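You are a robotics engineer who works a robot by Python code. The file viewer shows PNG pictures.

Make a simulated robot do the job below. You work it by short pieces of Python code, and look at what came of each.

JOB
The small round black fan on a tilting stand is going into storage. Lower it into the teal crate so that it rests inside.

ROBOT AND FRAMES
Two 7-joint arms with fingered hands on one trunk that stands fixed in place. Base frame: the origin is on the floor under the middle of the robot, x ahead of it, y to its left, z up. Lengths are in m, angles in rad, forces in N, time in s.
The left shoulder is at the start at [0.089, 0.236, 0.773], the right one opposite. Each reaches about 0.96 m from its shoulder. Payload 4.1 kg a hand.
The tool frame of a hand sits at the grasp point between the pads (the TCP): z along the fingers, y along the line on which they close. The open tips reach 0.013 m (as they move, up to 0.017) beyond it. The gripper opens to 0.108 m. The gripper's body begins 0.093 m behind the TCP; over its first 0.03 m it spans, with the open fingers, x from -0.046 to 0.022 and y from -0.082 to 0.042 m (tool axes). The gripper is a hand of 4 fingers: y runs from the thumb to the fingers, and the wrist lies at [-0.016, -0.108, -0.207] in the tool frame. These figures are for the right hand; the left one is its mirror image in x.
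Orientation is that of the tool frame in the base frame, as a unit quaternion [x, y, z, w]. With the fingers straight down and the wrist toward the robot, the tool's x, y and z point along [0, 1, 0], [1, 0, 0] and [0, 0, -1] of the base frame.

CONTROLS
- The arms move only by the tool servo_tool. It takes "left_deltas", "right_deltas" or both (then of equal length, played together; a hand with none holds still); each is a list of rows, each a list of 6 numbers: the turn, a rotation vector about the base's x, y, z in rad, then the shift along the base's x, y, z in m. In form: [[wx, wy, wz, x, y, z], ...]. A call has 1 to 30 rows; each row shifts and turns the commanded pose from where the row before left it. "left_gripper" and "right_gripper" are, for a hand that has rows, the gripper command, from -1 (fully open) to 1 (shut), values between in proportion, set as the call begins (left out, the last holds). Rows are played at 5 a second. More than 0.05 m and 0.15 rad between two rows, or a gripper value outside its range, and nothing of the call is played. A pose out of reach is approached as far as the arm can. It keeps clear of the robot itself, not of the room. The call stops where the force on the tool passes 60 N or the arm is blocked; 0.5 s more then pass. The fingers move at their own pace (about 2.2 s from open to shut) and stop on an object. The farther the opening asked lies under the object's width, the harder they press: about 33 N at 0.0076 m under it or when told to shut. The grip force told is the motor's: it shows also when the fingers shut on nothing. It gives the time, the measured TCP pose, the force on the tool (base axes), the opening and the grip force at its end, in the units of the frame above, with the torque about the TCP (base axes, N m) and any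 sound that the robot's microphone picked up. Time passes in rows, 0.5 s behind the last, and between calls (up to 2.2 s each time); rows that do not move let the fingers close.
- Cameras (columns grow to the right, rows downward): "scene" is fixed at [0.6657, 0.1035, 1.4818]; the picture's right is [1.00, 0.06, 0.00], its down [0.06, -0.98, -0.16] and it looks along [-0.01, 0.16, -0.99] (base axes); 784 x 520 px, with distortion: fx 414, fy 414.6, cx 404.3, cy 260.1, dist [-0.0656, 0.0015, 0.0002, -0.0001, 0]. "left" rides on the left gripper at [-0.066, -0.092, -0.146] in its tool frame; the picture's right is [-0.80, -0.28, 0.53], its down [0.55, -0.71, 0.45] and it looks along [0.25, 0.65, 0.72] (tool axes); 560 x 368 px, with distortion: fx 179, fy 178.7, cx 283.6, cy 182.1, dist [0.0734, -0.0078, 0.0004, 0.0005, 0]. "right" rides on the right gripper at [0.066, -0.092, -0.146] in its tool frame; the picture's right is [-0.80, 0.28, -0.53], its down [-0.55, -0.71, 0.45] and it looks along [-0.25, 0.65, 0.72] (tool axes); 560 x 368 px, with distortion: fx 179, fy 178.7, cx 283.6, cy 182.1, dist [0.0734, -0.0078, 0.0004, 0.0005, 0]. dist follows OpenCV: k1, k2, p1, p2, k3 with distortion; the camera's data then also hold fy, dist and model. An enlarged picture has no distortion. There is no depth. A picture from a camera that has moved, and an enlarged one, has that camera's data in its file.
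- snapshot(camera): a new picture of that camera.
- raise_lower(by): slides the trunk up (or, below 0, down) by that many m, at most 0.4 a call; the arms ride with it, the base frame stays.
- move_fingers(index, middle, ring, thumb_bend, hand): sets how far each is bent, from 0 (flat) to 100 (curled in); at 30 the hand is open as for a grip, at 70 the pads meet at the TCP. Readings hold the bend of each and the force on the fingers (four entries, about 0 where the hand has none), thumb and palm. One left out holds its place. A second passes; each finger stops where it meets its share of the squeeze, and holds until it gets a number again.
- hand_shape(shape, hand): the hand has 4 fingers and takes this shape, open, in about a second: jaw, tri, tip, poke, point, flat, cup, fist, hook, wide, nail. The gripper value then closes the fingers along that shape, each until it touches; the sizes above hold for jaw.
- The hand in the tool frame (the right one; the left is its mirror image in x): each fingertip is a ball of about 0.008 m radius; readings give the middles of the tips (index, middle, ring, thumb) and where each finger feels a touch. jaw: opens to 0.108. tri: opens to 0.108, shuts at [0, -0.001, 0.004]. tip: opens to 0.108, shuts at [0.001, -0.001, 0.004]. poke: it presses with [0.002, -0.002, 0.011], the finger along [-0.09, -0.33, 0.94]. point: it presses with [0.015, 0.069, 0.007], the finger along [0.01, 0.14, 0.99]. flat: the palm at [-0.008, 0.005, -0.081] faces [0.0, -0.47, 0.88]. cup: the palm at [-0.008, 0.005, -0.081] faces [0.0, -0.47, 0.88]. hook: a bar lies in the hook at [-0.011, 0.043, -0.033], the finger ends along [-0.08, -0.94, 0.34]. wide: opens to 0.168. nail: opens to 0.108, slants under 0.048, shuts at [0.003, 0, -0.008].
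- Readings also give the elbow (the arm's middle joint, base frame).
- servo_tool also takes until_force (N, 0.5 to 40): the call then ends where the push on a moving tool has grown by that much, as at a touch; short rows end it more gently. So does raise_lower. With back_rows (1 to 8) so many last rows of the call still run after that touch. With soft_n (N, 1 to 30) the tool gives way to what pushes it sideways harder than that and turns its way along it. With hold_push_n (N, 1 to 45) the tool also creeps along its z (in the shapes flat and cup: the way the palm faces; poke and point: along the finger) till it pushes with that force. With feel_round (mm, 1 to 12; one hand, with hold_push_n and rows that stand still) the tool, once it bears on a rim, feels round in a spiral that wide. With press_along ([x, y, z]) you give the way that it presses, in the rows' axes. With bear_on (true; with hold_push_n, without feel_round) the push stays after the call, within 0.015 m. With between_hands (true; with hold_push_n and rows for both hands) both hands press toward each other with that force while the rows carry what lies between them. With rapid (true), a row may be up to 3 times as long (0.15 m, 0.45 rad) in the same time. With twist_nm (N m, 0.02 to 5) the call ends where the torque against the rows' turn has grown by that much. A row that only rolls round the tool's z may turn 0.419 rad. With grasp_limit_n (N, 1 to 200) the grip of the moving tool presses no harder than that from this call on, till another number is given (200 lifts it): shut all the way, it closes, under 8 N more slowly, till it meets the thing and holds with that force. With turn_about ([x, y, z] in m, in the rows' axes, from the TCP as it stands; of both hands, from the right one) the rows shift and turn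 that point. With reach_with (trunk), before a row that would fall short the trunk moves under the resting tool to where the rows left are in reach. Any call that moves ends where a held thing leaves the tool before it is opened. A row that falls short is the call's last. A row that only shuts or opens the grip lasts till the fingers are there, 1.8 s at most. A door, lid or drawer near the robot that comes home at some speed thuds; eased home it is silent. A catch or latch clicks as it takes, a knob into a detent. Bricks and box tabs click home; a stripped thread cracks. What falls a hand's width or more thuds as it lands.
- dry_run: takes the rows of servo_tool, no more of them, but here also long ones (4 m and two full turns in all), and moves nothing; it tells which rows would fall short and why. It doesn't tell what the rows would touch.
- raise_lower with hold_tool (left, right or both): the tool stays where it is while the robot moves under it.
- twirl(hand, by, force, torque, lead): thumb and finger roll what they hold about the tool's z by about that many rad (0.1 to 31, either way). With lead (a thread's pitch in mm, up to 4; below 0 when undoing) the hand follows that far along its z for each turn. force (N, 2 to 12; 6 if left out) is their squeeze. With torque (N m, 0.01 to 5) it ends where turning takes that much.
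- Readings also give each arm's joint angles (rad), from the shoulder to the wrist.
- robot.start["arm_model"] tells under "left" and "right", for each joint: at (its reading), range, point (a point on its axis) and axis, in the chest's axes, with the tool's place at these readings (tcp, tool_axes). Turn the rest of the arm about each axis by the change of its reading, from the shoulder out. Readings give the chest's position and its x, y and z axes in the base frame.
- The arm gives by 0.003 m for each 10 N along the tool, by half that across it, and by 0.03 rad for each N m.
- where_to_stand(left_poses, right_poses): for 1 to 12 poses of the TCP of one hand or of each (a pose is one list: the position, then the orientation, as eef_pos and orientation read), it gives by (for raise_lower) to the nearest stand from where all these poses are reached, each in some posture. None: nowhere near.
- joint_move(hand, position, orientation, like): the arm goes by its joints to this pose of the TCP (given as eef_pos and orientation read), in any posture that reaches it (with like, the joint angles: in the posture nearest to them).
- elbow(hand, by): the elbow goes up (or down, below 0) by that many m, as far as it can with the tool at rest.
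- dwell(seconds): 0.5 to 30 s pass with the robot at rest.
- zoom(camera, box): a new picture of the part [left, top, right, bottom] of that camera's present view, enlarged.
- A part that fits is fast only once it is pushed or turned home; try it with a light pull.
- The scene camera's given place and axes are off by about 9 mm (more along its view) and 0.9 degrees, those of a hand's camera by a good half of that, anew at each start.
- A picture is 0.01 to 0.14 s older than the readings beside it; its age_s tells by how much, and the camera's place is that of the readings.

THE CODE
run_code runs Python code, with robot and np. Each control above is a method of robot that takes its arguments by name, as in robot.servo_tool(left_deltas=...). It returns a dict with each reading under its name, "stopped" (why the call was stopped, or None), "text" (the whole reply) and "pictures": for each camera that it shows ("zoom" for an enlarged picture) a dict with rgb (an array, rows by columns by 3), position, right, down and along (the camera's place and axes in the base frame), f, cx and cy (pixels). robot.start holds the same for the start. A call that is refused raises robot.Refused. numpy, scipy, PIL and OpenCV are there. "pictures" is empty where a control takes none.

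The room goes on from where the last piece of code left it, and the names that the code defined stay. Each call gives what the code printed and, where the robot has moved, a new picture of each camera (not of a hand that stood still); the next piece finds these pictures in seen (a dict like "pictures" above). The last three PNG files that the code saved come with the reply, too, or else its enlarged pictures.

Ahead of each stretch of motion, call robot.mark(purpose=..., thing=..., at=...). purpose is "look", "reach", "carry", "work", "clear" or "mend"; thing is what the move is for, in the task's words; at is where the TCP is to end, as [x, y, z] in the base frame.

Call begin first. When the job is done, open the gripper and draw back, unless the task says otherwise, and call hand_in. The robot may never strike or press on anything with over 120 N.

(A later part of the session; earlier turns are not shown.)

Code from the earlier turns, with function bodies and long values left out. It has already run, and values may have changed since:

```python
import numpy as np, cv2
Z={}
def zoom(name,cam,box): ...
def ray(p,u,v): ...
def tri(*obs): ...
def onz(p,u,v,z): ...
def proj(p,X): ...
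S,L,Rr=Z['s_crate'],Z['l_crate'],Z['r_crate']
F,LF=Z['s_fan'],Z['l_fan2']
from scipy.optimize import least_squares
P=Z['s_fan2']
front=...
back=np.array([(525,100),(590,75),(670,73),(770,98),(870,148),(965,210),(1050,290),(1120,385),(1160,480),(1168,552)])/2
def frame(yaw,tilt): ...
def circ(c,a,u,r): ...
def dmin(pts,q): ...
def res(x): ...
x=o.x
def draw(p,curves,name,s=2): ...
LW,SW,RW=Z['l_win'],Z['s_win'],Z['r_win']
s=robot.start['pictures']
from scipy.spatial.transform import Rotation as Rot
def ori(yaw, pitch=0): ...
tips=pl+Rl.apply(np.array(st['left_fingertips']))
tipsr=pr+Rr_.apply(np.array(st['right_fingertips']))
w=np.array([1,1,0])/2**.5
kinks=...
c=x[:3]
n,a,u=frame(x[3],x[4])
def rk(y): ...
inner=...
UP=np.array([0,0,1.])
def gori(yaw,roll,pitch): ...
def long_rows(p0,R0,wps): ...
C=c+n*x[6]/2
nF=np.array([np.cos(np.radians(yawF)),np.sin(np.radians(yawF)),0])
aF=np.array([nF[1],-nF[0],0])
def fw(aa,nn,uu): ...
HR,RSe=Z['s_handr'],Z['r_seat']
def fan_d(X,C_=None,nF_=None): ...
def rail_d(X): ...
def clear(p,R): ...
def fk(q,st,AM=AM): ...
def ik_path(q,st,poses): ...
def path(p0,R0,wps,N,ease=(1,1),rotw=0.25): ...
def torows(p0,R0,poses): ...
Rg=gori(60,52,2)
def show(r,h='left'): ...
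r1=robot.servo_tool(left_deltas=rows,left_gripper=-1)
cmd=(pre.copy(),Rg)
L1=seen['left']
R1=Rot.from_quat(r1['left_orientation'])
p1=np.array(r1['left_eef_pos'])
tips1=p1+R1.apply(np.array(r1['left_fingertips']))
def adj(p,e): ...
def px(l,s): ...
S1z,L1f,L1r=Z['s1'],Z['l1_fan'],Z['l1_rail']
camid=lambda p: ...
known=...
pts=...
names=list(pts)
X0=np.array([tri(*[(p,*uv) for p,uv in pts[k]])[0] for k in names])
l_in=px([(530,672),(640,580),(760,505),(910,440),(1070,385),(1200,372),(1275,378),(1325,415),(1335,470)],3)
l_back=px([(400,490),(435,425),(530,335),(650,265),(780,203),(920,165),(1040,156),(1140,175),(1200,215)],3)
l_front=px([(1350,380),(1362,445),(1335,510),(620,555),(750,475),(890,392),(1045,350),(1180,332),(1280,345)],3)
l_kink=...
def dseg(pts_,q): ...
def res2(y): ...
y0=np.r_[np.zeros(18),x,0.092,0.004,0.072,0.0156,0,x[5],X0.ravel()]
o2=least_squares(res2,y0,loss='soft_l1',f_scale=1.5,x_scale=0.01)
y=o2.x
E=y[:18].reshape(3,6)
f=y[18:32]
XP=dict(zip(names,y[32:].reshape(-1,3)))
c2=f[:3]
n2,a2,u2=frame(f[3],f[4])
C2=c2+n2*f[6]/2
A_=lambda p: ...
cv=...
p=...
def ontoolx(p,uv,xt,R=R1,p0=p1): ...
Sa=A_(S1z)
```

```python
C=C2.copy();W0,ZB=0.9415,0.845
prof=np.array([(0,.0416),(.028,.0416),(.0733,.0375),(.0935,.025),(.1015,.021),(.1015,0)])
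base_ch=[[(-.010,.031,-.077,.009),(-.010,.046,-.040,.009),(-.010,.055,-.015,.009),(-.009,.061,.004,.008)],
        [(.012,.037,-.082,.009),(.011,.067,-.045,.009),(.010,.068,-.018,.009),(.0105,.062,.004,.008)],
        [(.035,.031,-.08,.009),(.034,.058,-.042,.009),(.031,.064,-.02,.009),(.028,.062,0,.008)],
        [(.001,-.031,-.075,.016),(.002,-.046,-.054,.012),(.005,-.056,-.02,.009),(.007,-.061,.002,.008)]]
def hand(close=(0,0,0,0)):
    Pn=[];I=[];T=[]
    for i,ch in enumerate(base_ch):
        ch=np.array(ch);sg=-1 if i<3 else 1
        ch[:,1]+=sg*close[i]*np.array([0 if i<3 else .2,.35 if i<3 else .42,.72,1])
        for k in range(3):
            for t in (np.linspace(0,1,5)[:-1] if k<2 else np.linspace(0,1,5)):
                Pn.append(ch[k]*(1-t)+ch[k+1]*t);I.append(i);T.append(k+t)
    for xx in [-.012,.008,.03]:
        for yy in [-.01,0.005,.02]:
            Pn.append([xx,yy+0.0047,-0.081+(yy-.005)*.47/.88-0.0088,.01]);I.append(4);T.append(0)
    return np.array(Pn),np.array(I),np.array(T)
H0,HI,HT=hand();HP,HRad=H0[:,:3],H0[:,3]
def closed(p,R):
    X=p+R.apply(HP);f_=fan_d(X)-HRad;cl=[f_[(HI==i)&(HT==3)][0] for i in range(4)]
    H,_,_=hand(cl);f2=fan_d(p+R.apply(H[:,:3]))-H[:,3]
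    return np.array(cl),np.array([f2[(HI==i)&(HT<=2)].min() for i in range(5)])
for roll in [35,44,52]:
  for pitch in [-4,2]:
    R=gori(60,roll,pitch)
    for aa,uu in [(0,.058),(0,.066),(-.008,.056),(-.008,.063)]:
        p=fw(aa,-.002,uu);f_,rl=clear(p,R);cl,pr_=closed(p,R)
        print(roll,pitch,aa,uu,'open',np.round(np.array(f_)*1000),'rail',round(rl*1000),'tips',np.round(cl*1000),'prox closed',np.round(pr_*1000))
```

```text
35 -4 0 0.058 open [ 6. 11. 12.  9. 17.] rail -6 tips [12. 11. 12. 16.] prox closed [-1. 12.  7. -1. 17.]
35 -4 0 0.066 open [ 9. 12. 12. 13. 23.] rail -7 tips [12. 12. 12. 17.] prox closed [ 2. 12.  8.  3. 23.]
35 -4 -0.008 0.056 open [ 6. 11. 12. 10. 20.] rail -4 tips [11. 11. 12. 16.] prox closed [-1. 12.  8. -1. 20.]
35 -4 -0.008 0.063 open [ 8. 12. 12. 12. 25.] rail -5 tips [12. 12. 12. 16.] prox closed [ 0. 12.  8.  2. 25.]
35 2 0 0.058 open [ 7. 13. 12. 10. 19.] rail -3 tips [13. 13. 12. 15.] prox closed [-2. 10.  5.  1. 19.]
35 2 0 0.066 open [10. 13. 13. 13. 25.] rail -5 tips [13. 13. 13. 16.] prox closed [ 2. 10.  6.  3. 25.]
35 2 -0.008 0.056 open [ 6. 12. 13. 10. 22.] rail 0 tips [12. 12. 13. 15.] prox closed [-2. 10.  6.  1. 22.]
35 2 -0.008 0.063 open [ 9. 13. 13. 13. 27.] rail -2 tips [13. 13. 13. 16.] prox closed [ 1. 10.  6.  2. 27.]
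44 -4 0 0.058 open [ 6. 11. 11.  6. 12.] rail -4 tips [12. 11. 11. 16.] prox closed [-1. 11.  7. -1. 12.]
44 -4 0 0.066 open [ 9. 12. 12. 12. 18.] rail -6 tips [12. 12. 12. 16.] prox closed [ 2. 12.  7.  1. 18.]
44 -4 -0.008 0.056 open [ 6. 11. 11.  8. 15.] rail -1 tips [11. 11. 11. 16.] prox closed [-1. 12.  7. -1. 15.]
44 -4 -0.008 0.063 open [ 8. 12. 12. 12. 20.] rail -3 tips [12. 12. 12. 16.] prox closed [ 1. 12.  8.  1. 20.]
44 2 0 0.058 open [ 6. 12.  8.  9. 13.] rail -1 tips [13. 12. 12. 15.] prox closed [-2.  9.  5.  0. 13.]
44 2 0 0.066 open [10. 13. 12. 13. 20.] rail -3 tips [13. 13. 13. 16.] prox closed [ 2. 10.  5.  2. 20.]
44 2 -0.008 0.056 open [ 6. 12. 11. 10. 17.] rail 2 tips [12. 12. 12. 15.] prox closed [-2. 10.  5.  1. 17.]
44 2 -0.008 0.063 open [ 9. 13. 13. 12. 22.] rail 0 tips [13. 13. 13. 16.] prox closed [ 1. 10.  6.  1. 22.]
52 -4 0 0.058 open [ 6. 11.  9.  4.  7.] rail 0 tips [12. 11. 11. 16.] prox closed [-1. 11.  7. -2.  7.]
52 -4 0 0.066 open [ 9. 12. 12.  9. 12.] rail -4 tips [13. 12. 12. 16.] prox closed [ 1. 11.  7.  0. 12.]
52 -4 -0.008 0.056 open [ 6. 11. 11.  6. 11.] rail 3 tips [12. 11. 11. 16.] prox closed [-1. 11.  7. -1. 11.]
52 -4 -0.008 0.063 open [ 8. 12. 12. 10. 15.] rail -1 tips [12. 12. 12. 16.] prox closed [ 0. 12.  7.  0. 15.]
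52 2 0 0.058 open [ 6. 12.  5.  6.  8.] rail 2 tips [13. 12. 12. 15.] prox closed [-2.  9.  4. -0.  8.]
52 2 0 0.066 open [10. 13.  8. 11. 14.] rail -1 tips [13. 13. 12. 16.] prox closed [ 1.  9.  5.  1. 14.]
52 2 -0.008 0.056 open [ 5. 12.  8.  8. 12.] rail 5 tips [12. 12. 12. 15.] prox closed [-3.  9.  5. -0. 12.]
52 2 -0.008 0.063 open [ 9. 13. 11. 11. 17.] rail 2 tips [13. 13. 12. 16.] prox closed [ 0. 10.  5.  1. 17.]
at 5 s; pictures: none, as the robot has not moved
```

```python
H1,_,_=hand((.004,)*4);HP,HRad=H1[:,:3],H1[:,3]
grasp=fw(-.007,-.002,.061)
po=path(cmd[0],cmd[1],[(fw(-.06,-.006,.069),Rg),(grasp,Rg)],14,ease=(0,1))
for p,R in po:
    f_,rl=clear(p,R);print(np.round([(p-C)@aF,(p-C)@nF,(p-C)[2]],3),np.round(np.array(f_)*1000),round(rl*1000))
rows=torows(cmd[0],cmd[1],po)
d=robot.dry_run(left_deltas=rows);print(d['text'])
if 'every row is in reach' in d['text'] and min(min(min(clear(p,R)[0]),clear(p,R)[1]) for p,R in po)>0.003:
    robot.mark(purpose='reach',thing='small round black fan',at=[round(float(v),4) for v in grasp])
    r2=robot.servo_tool(left_deltas=rows,left_gripper=-0.85,until_force=2.5)
    show(r2);print(grasp)
```

```text
[-0.108 -0.015  0.081] [ 30.  31.  36.  51. 106.] 38
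[-0.099 -0.013  0.079] [25. 25. 30. 46. 98.] 34
[-0.09  -0.011  0.076] [21. 22. 25. 40. 89.] 29
[-0.081 -0.01   0.074] [19. 19. 22. 34. 81.] 26
[-0.072 -0.008  0.072] [17. 16. 19. 28. 72.] 22
[-0.063 -0.006  0.07 ] [14. 13. 16. 22. 64.] 19
[-0.054 -0.005  0.068] [12. 10. 12. 18. 56.] 16
[-0.045 -0.004  0.066] [ 9.  8.  9. 16. 48.] 14
[-0.036 -0.004  0.065] [ 8.  9.  9. 14. 40.] 11
[-0.027 -0.003  0.064] [ 7.  9.  8. 12. 31.] 9
[-0.019 -0.003  0.063] [ 6.  9.  8. 11. 25.] 7
[-0.013 -0.002  0.062] [ 5.  9.  8. 10. 20.] 6
[-0.009 -0.002  0.061] [ 5.  9.  8.  8. 16.] 5
[-0.007 -0.002  0.061] [ 5.  9.  8.  8. 15.] 4
max step 0.009368561890029069 0.0
every row is in reach
left fingertips at the last pose, as now bent (base frame): [[0.75, 0.576, 0.83], [0.741, 0.583, 0.815], [0.728, 0.59, 0.803], [0.682, 0.474, 0.815]]
stopped stopped in row 14 (left hand): the force on the tool changed by as much as was asked; the commanded pose now lies on the row's line, as far along as the tool got t 10.6
  eef_pos [0.7111, 0.5282, 0.8254]
  orientation [0.226, 0.871, -0.098, 0.425]
  contact_force [-0.1, -0.9, 0.7]
  moment [-0.02, 0.02, 0.06]
  opening 0.1002
  gripper_force 0.0
  bend [33.0, 33.0, 33.0, 33.0]
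  finger forces [0.1, 1.0, 0.0, 0.1, 0.1, 0.1]
  fingertips [[-0.0088, 0.0589, 0.0037], [0.0101, 0.0569, 0.0039], [0.0276, 0.0578, -0.0003], [0.0069, -0.0575, 0.0029]]
  joint angles [0.75, 1.206, -0.099, 1.806, 0.75, -1.414, 1.759]
  elbow [0.2689, 0.5682, 0.707]
  chest [-0.0044, 0.0087, 0.7589] right [0.5521, -0.0968, 0.8543] [0.3771, -0.4298, 0.9453] [-0.5, -0.4, -0.3]
["left joints allow a turn about the tool's z of: [1.047, -1.745]", 'trunk travel left (down, up): [-0.265, 0.675]', "stopped in row 14 (left hand): the force on the tool changed by as much as was asked; the commanded pose now lies on the row's line, as far along as the tool got"]
[0.7121 0.5284 0.824 ]
at 11 s; pictures: scene, left
```

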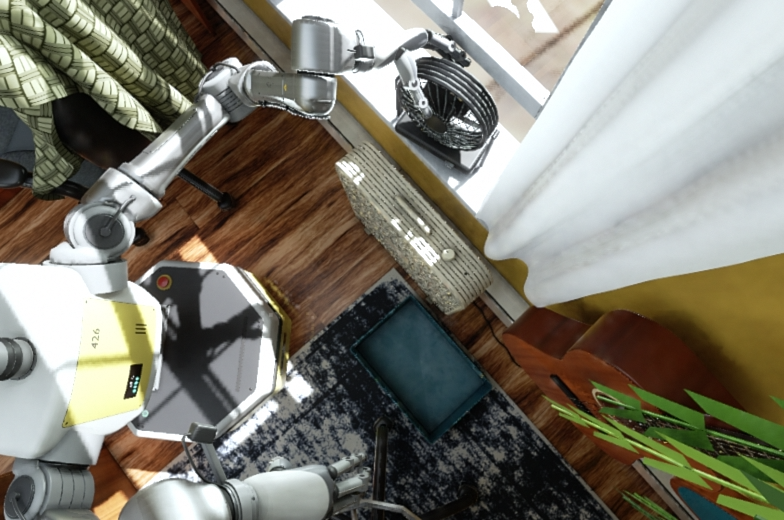

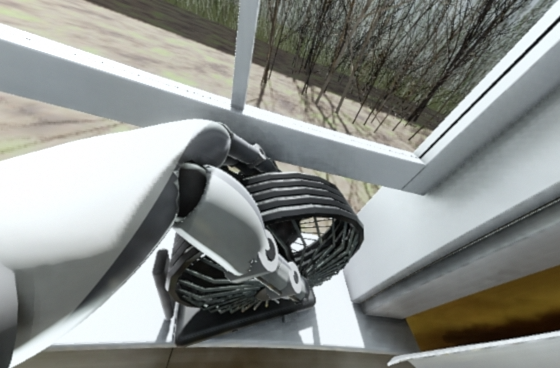

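```python
print(r2['text'])
R2=Rot.from_quat(r2['left_orientation']);p2=np.array(r2['left_eef_pos']);tips2=p2+R2.apply(np.array(r2['left_fingertips']))
cv=[(circ(c2,a2,u2,f[5]),(255,0,0)),(circ(c2+n2*f[6],a2,u2,f[13]),(0,255,0)),(c2-n2*f[7],(255,255,0))]+[(t,(255,0,0)) for t in tips2]
p=zoom('s2','scene',[370,15,530,180]);draw(A_(p),cv,'a.png',2)
p=zoom('l2','left',[140,100,390,350]);draw(A_(p),cv,'b.png',3)
```

```text
t: 10.6
left_eef_pos: [0.7111, 0.5282, 0.8254]
left_orientation: [0.226, 0.871, -0.098, 0.425]
left_contact_force: [-0.1, -0.9, 0.7]
left_moment: [-0.02, 0.02, 0.06]
left_opening: 0.1002
left_gripper_force: 0.0
left_shape: jaw
left_bend: [33.0, 33.0, 33.0, 33.0]
left_finger forces: [0.1, 1.0, 0.0, 0.1, 0.1, 0.1]
left_fingertips: [[-0.0088, 0.0589, 0.0037], [0.0101, 0.0569, 0.0039], [0.0276, 0.0578, -0.0003], [0.0069, -0.0575, 0.0029]]
left_touch: [-, [0.0089, 0.0758, -0.0416], -, -]
left_joint angles: [0.75, 1.206, -0.099, 1.806, 0.75, -1.414, 1.759]
left_elbow: [0.2689, 0.5682, 0.707]
right_eef_pos: [0.5521, -0.0968, 0.8543]
right_orientation: [0.707, 0.707, 0.0, 0.002]
right_contact_force: [-0.5, -0.4, -0.3]
right_moment: [0.01, 0.01, 0.0]
right_opening: 0.1077
right_gripper_force: 0.0
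right_shape: jaw
right_bend: [30.0, 30.0, 30.0, 30.0]
right_finger forces: [0.1, 0.1, 0.0, 0.0, 0.0, 0.0]
right_fingertips: [[0.0093, 0.0611, 0.0044], [-0.0102, 0.0626, 0.0037], [-0.0277, 0.0622, -0.001], [-0.0074, -0.0607, 0.0013]]
right_joint angles: [1.843, 1.038, -1.005, 1.728, -1.663, 1.703, -2.051]
right_elbow: [0.3771, -0.4298, 0.9453]
left joints allow a turn about the tool's z of: [1.047, -1.745]
trunk travel left (down, up): [-0.265, 0.675]
chest position: [-0.0044, 0.0087, 0.7589]
chest axes: [[1.0, 0.0, 0.0061], [0.0001, 0.9999, -0.011], [-0.0061, 0.011, 0.9999]]
stopped in row 14 (left hand): the force on the tool changed by as much as was asked; the commanded pose now lies on the row's line, as far along as the tool got
at 11 s; pictures: a.png, b.png
```

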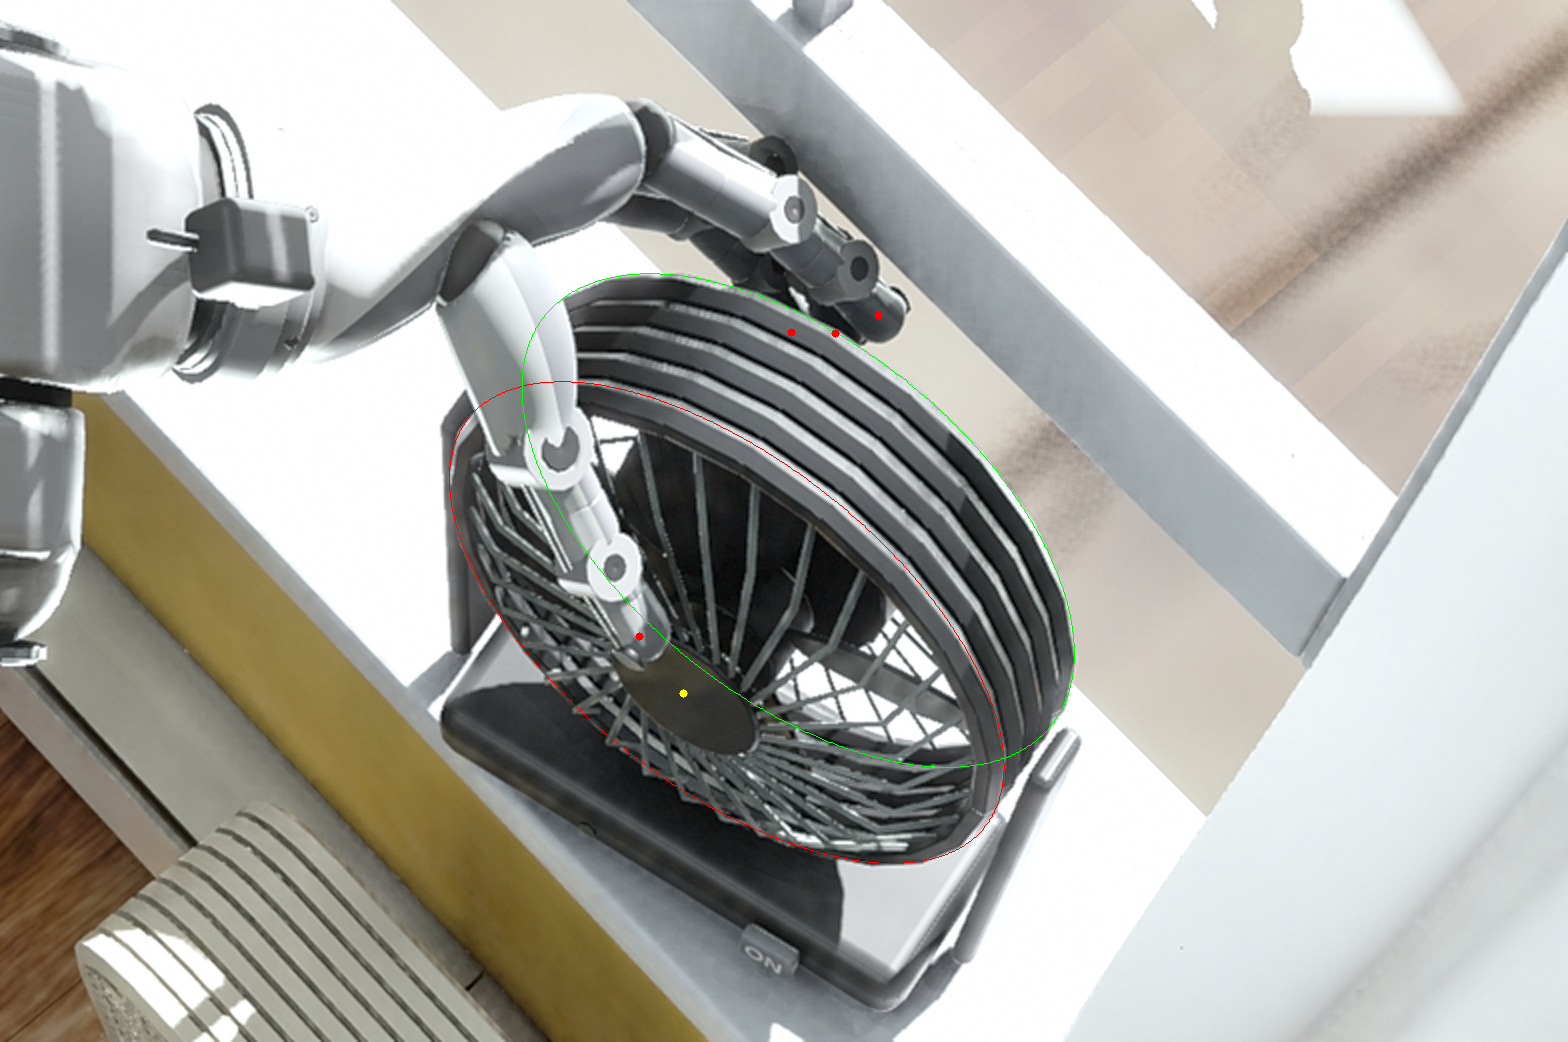

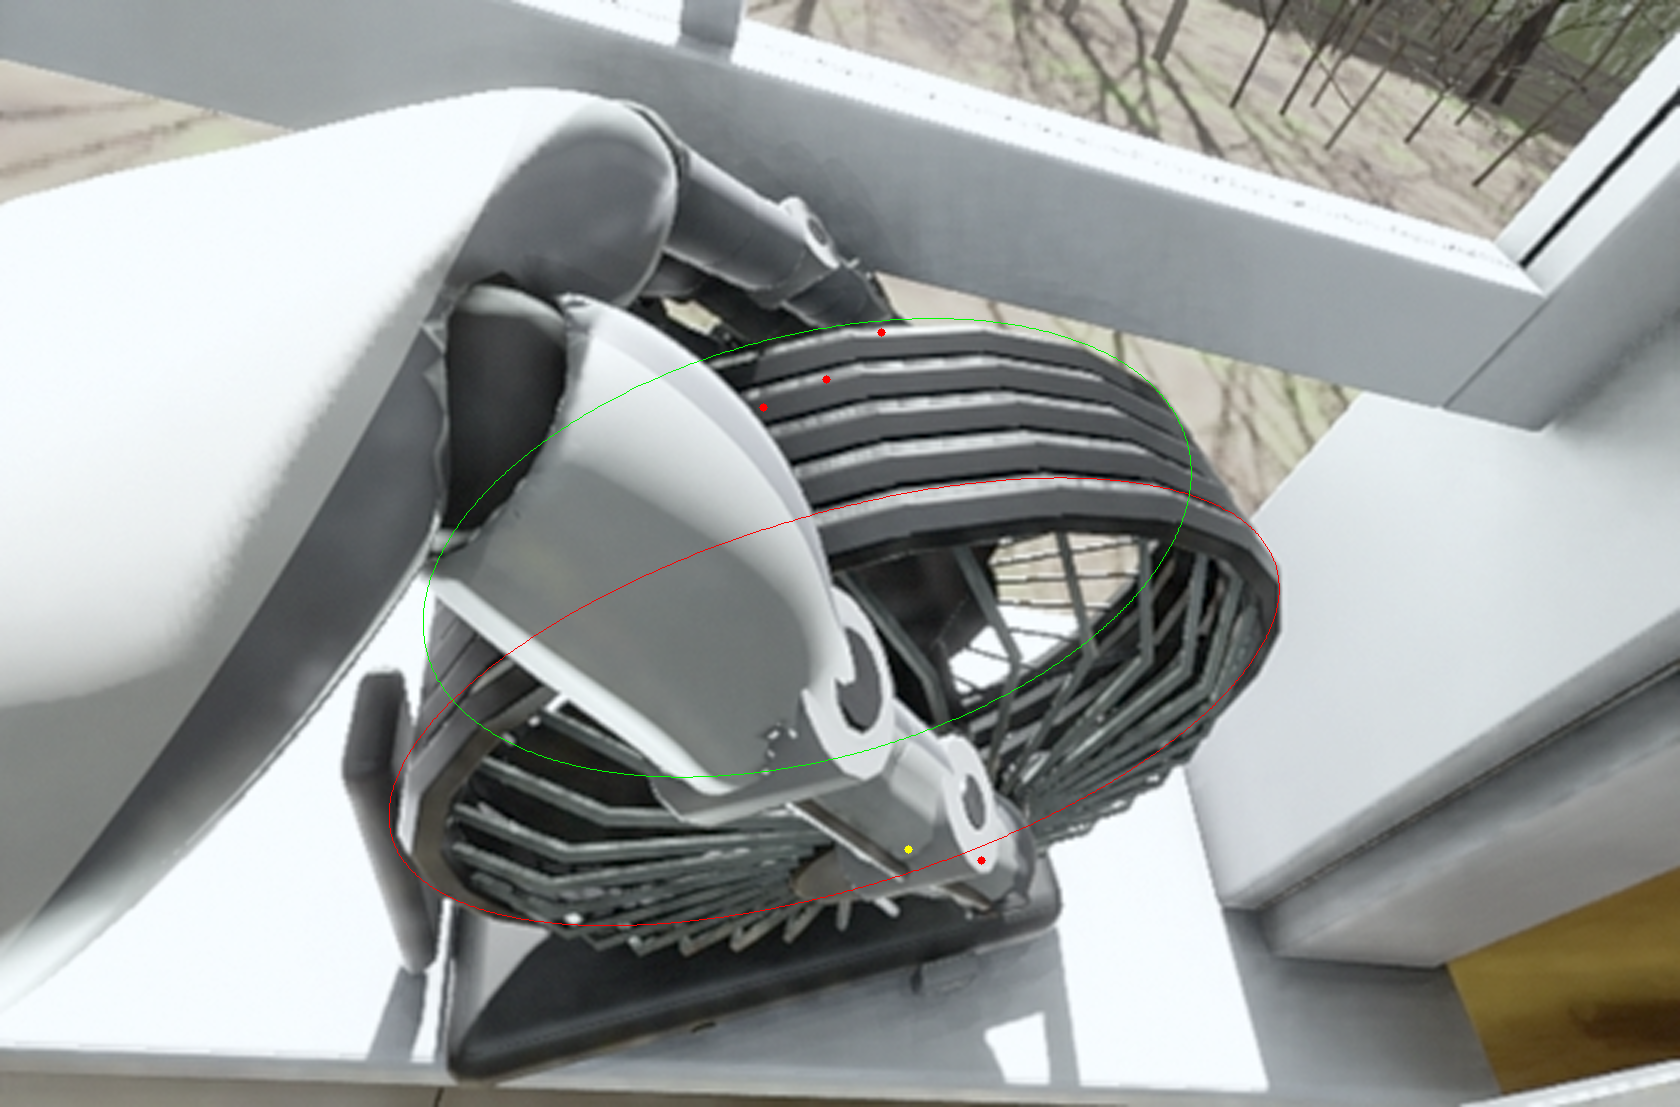

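```python
robot.mark(purpose='reach',thing='small round black fan',at=[round(float(v),4) for v in p2-0.001*nF])
r3=robot.servo_tool(left_deltas=[[0,0,0]+list(-0.001*nF)]+[[0]*6]*5,left_gripper=1)
show(r3);print(r3.get('left_touch'))
p=zoom('s3','scene',[370,15,530,180]);draw(A_(p),cv[:3],'a.png',2)
```

```text
stopped None t 12.9
  eef_pos [0.711, 0.5267, 0.8225]
  orientation [0.228, 0.87, -0.098, 0.425]
  contact_force [-1.1, 1.8, -0.2]
  moment [-0.01, 0.0, -0.07]
  opening 0.0629
  gripper_force 33.3
  bend [44.0, 43.0, 44.0, 50.0]
  finger forces [18.0, 10.1, 4.7, 0.1, 32.0, 0.0]
  fingertips [[-0.0075, 0.0431, 0.0047], [0.0101, 0.0439, 0.0048], [0.0291, 0.0444, 0.0002], [0.0035, -0.0414, 0.0024]]
  joint angles [0.75, 1.204, -0.101, 1.808, 0.752, -1.415, 1.759]
  elbow [0.2708, 0.5683, 0.705]
  chest [-0.0044, 0.0089, 0.7589] right [0.5521, -0.0967, 0.8543] [0.3771, -0.4298, 0.9453] [-0.7, 1.1, 0.8]
["left joints allow a turn about the tool's z of: [1.047, -1.745]", 'trunk travel left (down, up): [-0.265, 0.675]']
[[-0.0082, 0.0386, 0.0039], [0.0104, 0.0397, 0.0037], [0.0271, 0.039, -0.0004], [0.004, -0.0374, 0.0024]]
at 13 s; pictures: scene, left, a.png
```

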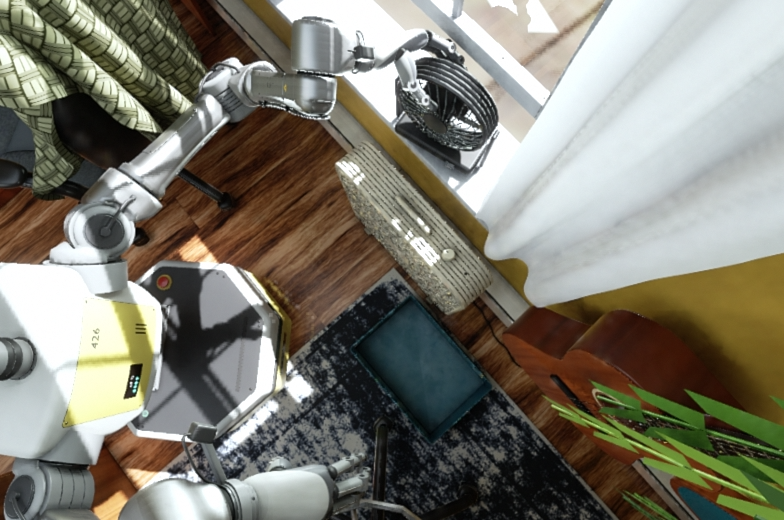

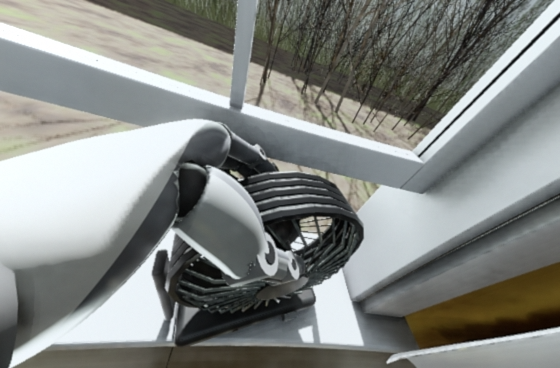

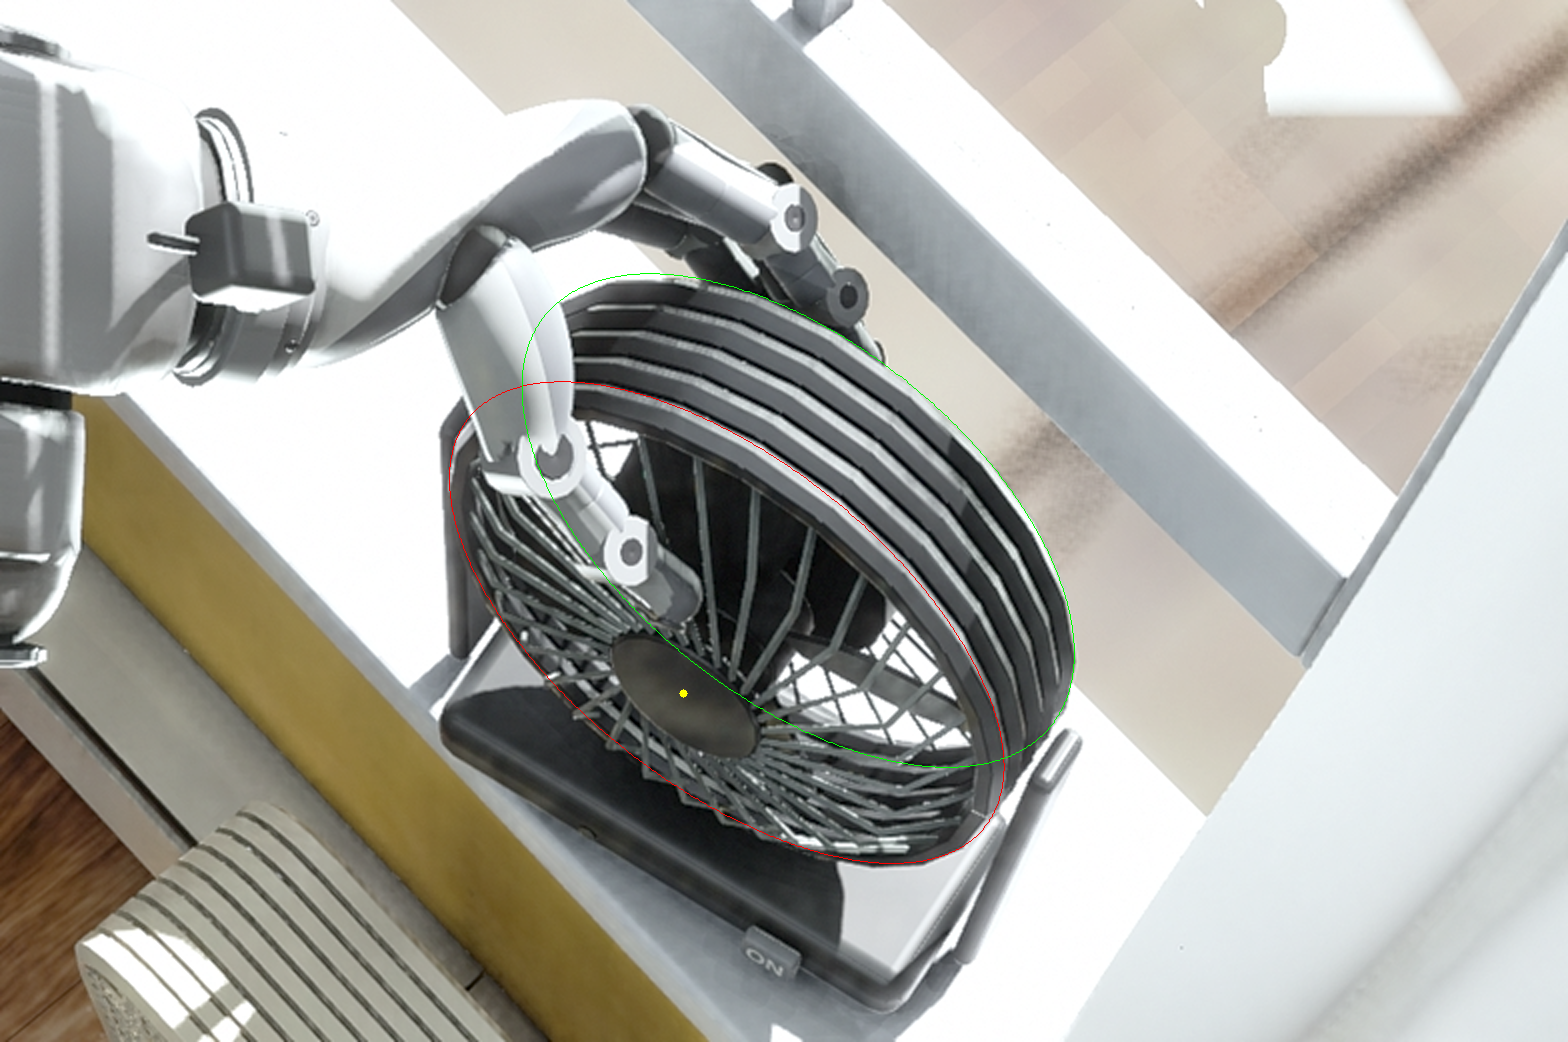

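```python
vv=np.array([1,-1,0])/2**.5
def wv(w_,v_,z_): return w_*w+v_*vv+z_*UP
p3=np.array(r3['left_eef_pos']);R3=Rot.from_quat(r3['left_orientation'])
lift=[(0.0005,0.002),(0.001,0.004),(0.002,0.006),(0.003,0.007),(0.004,0.006),(0.003,0.003)]
rows=[[0,0,0]+list(-dw*w+dz*UP) for dw,dz in lift]
tgt=p3+np.sum(np.array(rows)[:,3:],0)
robot.mark(purpose='carry',thing='small round black fan',at=[round(float(v),4) for v in tgt])
r4=robot.servo_tool(left_deltas=rows)
show(r4);print(r4.get('left_touch'))
def fan_curves(r):
    R_=Rot.from_quat(r['left_orientation']);p_=np.array(r['left_eef_pos'])
    T=lambda X:(R_*R3.inv()).apply(X-p3)+p_
    return [(T(q),col) for q,col in cv[:3]]
p=zoom('s4','scene',[370,15,530,180]);draw(A_(p),fan_curves(r4),'a.png',2)
p=zoom('l4','left',[140,100,390,350]);draw(A_(p),fan_curves(r4),'b.png',3)
```

```text
stopped None t 14.6
  eef_pos [0.7023, 0.5159, 0.8507]
  orientation [0.227, 0.872, -0.098, 0.423]
  contact_force [0.8, -0.6, -7.8]
  moment [0.01, 0.07, -0.01]
  opening 0.0622
  gripper_force 33.2
  bend [44.0, 43.0, 44.0, 50.0]
  finger forces [17.8, 9.8, 4.6, 0.0, 31.8, 0.0]
  fingertips [[-0.0075, 0.0431, 0.0047], [0.0101, 0.0439, 0.0048], [0.0291, 0.0444, 0.0002], [0.0051, -0.0424, 0.0026]]
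  joint angles [0.81, 1.222, -0.108, 1.826, 0.778, -1.478, 1.77]
  elbow [0.2761, 0.5653, 0.7211]
  chest [-0.0043, 0.0079, 0.7596] right [0.5524, -0.0965, 0.8542] [0.373, -0.4295, 0.9479] [-0.5, -0.2, -1.2]
["left joints allow a turn about the tool's z of: [1.222, -1.571]", 'trunk travel left (down, up): [-0.265, 0.675]']
[[-0.0075, 0.0386, 0.0037], [0.0099, 0.0395, 0.0037], [0.0274, 0.0389, -0.0003], [0.0049, -0.0369, 0.0028]]
at 15 s; pictures: scene, left, a.png, b.png
```

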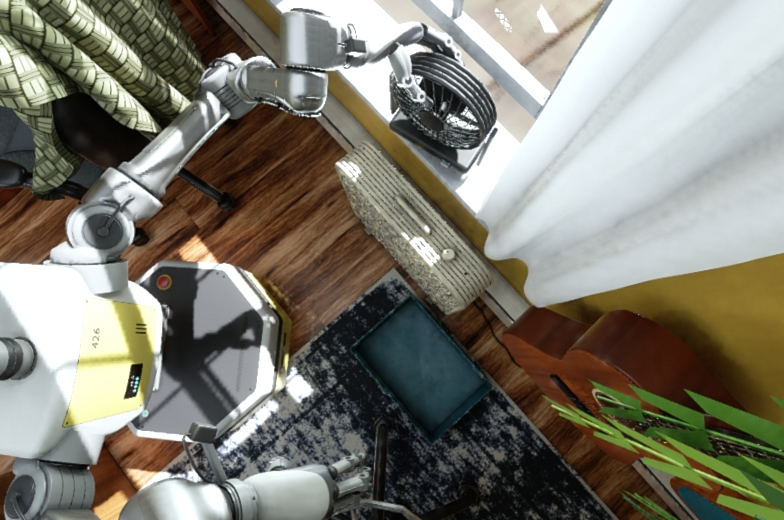

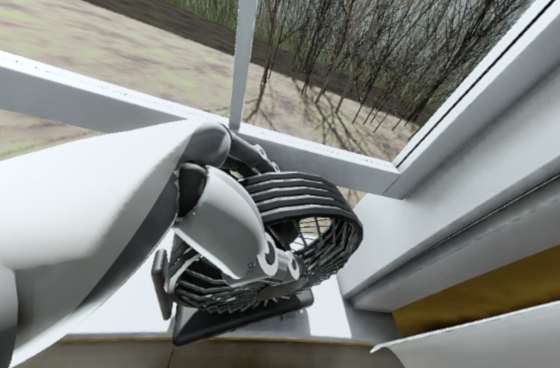

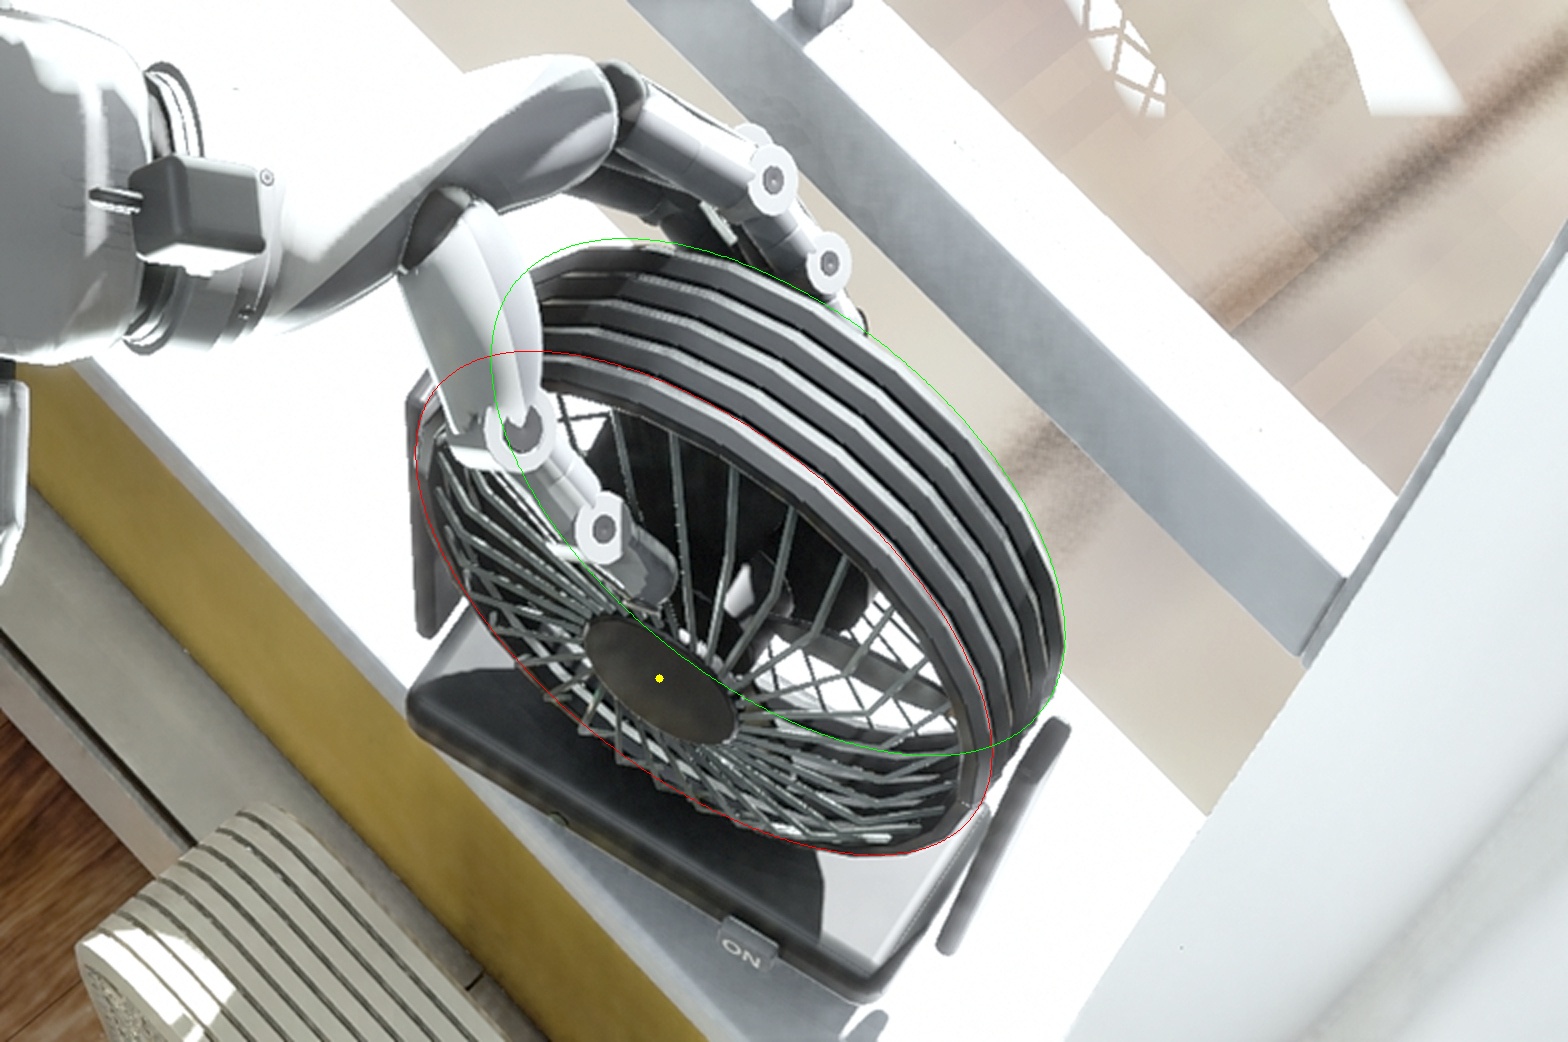

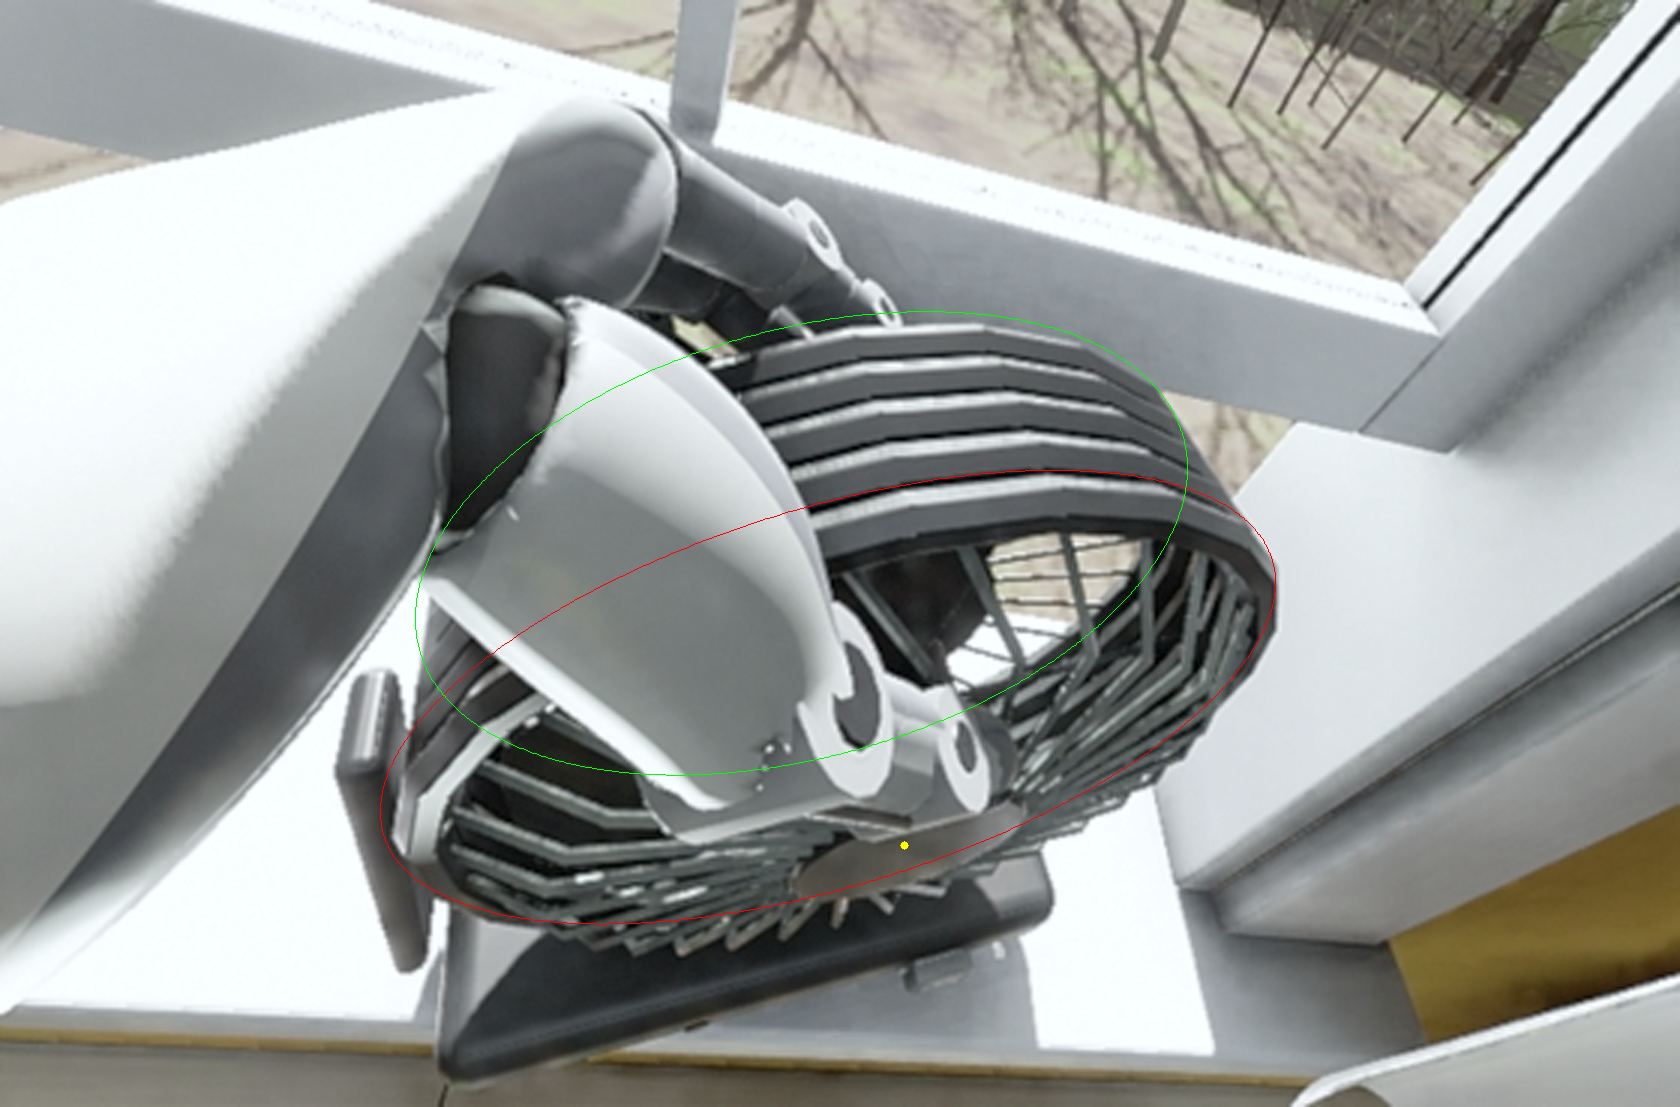

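```python
p4=np.array(r4['left_eef_pos']);R4=Rot.from_quat(r4['left_orientation'])
cc=np.mean([XP[k] for k in 'ABCD'],0);print('crate centre',cc,cc@w,cc@vv,'tcp',p4@w,p4@vv)
Rz=lambda d:Rot.from_rotvec([0,0,np.radians(d)])
offC=C-p3; print('fan centre from tcp',offC, Rz(-15).apply(offC))
above=wv(cc@w,cc@vv-0.012,0)-Rz(-15).apply(offC)*[1,1,0]+0.37*UP
wps=[(wv(.76,.145,.858),Rz(-4)*R4),(wv(.645,.215,.83),Rz(-9)*R4),(wv(.55,.35,.70),Rz(-14)*R4),(wv(above@w+.006,above@vv-.035,.50),Rz(-15)*R4),(above,Rz(-15)*R4)]
po=path(p4,R4,wps,30);rows=torows(p4,R4,po)
box=np.array([fw(aa,nn,uu) for aa in(-.115,.115) for nn in(-.052,.045) for uu in(-.15,.1)])
for (p,R),(q,pts_,e) in list(zip(po,ik_path(r4['left_joint angles'],r4,po)))[::2]:
    B=(R*R3.inv()).apply(box-p3)+p;camp=p+R.apply([-.066,-.092,-.146])
    print(p,'fan w<%.3f v<%.3f z>%.3f'%((B@w).max(),(B@vv).max(),B[:,2].min()),'elbow',np.round(pts_[3],2),'wrist',np.round(pts_[5],2),'cam',np.round(camp,2),np.round(q,2),round(e,3))
print(robot.dry_run(left_deltas=rows+[])['text'])
print(robot.dry_run(left_deltas=long_rows(p4,R4,wps+[(above-0.17*UP,wps[-1][1])]))['text'])
Sc=A_(s['scene'])
for uv in [(336,166),(400,243),(446,312)]: print('boxfan front', [round(float(onz(Sc,*uv,z)@w),3) for z in (.5,.3,.05)], onz(Sc,*uv,.5)@vv)
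print('boxfan foot',tri((A_(S),415,83),(A_(L),173,237))[0]@w)
```

```text
crate centre [ 0.7252 -0.0114  0.1209] 0.5047007714117856 0.5208615812160214 tcp 0.8613974808414522 0.13180470401317246
fan centre from tcp [ 0.0082 -0.     -0.0595] [ 0.0079 -0.0021 -0.0595]
max step 0.03701802589427595 0.022948144707286372
[0.6995 0.5128 0.8512] fan w<0.936 v<0.263 z>0.641 elbow [0.27 0.57 0.72] wrist [0.5  0.5  0.97] cam [0.59 0.46 0.99] [ 0.78  1.23 -0.07  1.84  0.8  -1.47  1.77] 0.0
[0.6827 0.494  0.854 ] fan w<0.909 v<0.264 z>0.644 elbow [0.26 0.57 0.72] wrist [0.48 0.48 0.97] cam [0.57 0.45 0.99] [ 0.76  1.24 -0.04  1.92  0.82 -1.51  1.8 ] 0.0
[0.6555 0.4599 0.8575] fan w<0.863 v<0.268 z>0.647 elbow [0.26 0.58 0.72] wrist [0.45 0.46 0.97] cam [0.54 0.42 1.  ] [ 0.73  1.25 -0.01  2.05  0.85 -1.58  1.86] 0.0
[0.6273 0.4069 0.8562] fan w<0.801 v<0.285 z>0.646 elbow [0.26 0.57 0.72] wrist [0.42 0.41 0.97] cam [0.51 0.37 1.  ] [ 0.75  1.24 -0.02  2.2   0.87 -1.67  1.96] 0.0
[0.6107 0.3369 0.8419] fan w<0.734 v<0.321 z>0.632 elbow [0.29 0.56 0.71] wrist [0.41 0.35 0.96] cam [0.5  0.3  0.98] [ 0.82  1.19 -0.13  2.34  0.84 -1.76  2.09] 0.0
[0.6084 0.27   0.8131] fan w<0.681 v<0.365 z>0.603 elbow [0.32 0.53 0.7 ] wrist [0.4  0.29 0.93] cam [0.49 0.24 0.95] [ 0.9   1.09 -0.3   2.42  0.75 -1.82  2.21] 0.0
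[0.6162 0.2111 0.7715] fan w<0.641 v<0.411 z>0.561 elbow [0.35 0.5  0.68] wrist [0.41 0.24 0.89] cam [0.5  0.19 0.91] [ 0.93  0.97 -0.49  2.44  0.59 -1.84  2.28] 0.0
[0.6302 0.1594 0.7208] fan w<0.611 v<0.457 z>0.511 elbow [0.37 0.47 0.65] wrist [0.43 0.19 0.83] cam [0.51 0.14 0.86] [ 0.92  0.86 -0.67  2.4   0.41 -1.81  2.32] 0.0
[0.6468 0.114  0.665 ] fan w<0.589 v<0.500 z>0.455 elbow [0.38 0.44 0.61] wrist [0.45 0.15 0.78] cam [0.53 0.09 0.81] [ 0.89  0.75 -0.83  2.31  0.23 -1.75  2.35] 0.0
[0.6636 0.0751 0.6055] fan w<0.573 v<0.539 z>0.395 elbow [0.38 0.41 0.58] wrist [0.46 0.11 0.72] cam [0.55 0.06 0.75] [ 0.86  0.66 -0.95  2.18  0.09 -1.66  2.39] 0.0
[0.6794 0.0438 0.5423] fan w<0.561 v<0.572 z>0.332 elbow [0.37 0.38 0.55] wrist [0.48 0.08 0.66] cam [0.56 0.02 0.68] [ 0.82  0.58 -1.05  2.03 -0.03 -1.55  2.44] 0.0
[0.6917 0.0227 0.4816] fan w<0.555 v<0.595 z>0.271 elbow [0.36 0.37 0.53] wrist [0.49 0.06 0.6 ] cam [0.57 0.   0.62] [ 0.78  0.52 -1.12  1.87 -0.12 -1.43  2.5 ] 0.0
[0.6999 0.0108 0.4315] fan w<0.552 v<0.610 z>0.221 elbow [0.35 0.35 0.51] wrist [0.5  0.05 0.55] cam [ 0.58 -0.01  0.57] [ 0.75  0.47 -1.17  1.74 -0.19 -1.33  2.56] 0.0
[0.7053 0.0036 0.3947] fan w<0.551 v<0.619 z>0.184 elbow [0.35 0.34 0.5 ] wrist [0.5  0.04 0.51] cam [ 0.59 -0.01  0.54] [ 0.73  0.43 -1.2   1.63 -0.24 -1.26  2.61] 0.0
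[ 0.7083 -0.0002  0.3735] fan w<0.550 v<0.623 z>0.163 elbow [0.34 0.33 0.5 ] wrist [0.51 0.04 0.49] cam [ 0.59 -0.02  0.51] [ 0.72  0.41 -1.21  1.56 -0.27 -1.22  2.64] 0.0
every row is in reach
left fingertips at the last pose, as now bent (base frame): [[0.744, 0.026, 0.376], [0.737, 0.034, 0.362], [0.727, 0.044, 0.35], [0.679, -0.03, 0.364]]
every row is in reach
left fingertips at the last pose, as now bent (base frame): [[0.744, 0.026, 0.206], [0.737, 0.035, 0.192], [0.726, 0.045, 0.18], [0.679, -0.029, 0.194]]
boxfan front [0.684, 0.714, 0.752] -0.02483168360312934
boxfan front [0.673, 0.701, 0.735] 0.2327166337364436
boxfan front [0.644, 0.665, 0.692] 0.43050115452889515
boxfan foot 0.6804612507767714
at 15 s; pictures: scene
```

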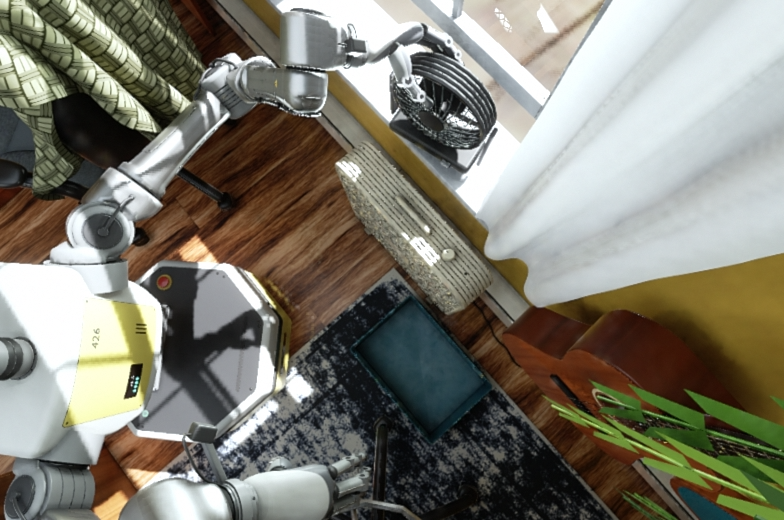

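```python
wps=[(wv(.76,.138,.858),Rz(-4)*R4),(wv(.645,.203,.83),Rz(-9)*R4),(wv(.555,.35,.70),Rz(-14)*R4),(wv(above@w+.006,above@vv-.035,.50),Rz(-15)*R4),(above,Rz(-15)*R4)]
po=path(p4,R4,wps,30);rows=torows(p4,R4,po)
d=robot.dry_run(left_deltas=rows);print(d['text'])
if 'every row is in reach' in d['text']:
    robot.mark(purpose='carry',thing='small round black fan',at=[round(float(v),4) for v in above])
    r5=robot.servo_tool(left_deltas=rows)
    show(r5);print(r5.get('left_touch'),above)
    rim=np.array([XP[k] for k in 'ABCDA'])
    p=zoom('s5','scene',[310,250,530,470]);draw(A_(p),fan_curves(r5)+[(rim,(255,0,255))],'a.png',2)
    p=zoom('l5','left',[100,80,460,368]);draw(A_(p),fan_curves(r5)+[(rim,(255,0,255))],'b.png',3)
    p=zoom('r5','right',[70,150,290,320]);draw(A_(p),fan_curves(r5)+[(rim,(255,0,255))],'c.png',3)
```

```text
max step 0.03729853612709321 0.023471631218329233
every row is in reach
left fingertips at the last pose, as now bent (base frame): [[0.744, 0.026, 0.376], [0.736, 0.034, 0.362], [0.726, 0.044, 0.35], [0.679, -0.03, 0.364]]
stopped None t 21.9
  eef_pos [0.7091, -0.0005, 0.3716]
  orientation [0.339, 0.833, -0.154, 0.41]
  contact_force [0.1, 0.0, -7.3]
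  moment [0.07, 0.01, 0.02]
  opening 0.0598
  gripper_force 32.9
  bend [44.0, 44.0, 44.0, 55.0]
  finger forces [17.0, 9.3, 5.0, 0.1, 31.4, 0.0]
  fingertips [[-0.0085, 0.0425, 0.0037], [0.0101, 0.0433, 0.0035], [0.0268, 0.0439, -0.0002], [0.0053, -0.0429, 0.003]]
  joint angles [0.709, 0.387, -1.206, 1.529, -0.284, -1.197, 2.632]
  elbow [0.3428, 0.3273, 0.4931]
  chest [-0.0041, 0.0066, 0.7588] right [0.5524, -0.0968, 0.854] [0.376, -0.4273, 0.9455] [0.8, 0.5, 0.3]
["left joints allow a turn about the tool's z of: [1.571, -1.745]", 'trunk travel left (down, up): [-0.265, 0.675]']
[[-0.0088, 0.038, 0.0041], [0.0104, 0.0381, 0.0042], [0.0268, 0.0388, 0.0004], [0.005, -0.0378, 0.0029]] [ 0.7088 -0.0008  0.37  ]
at 22 s; pictures: scene, left, a.png, b.png, c.png
```

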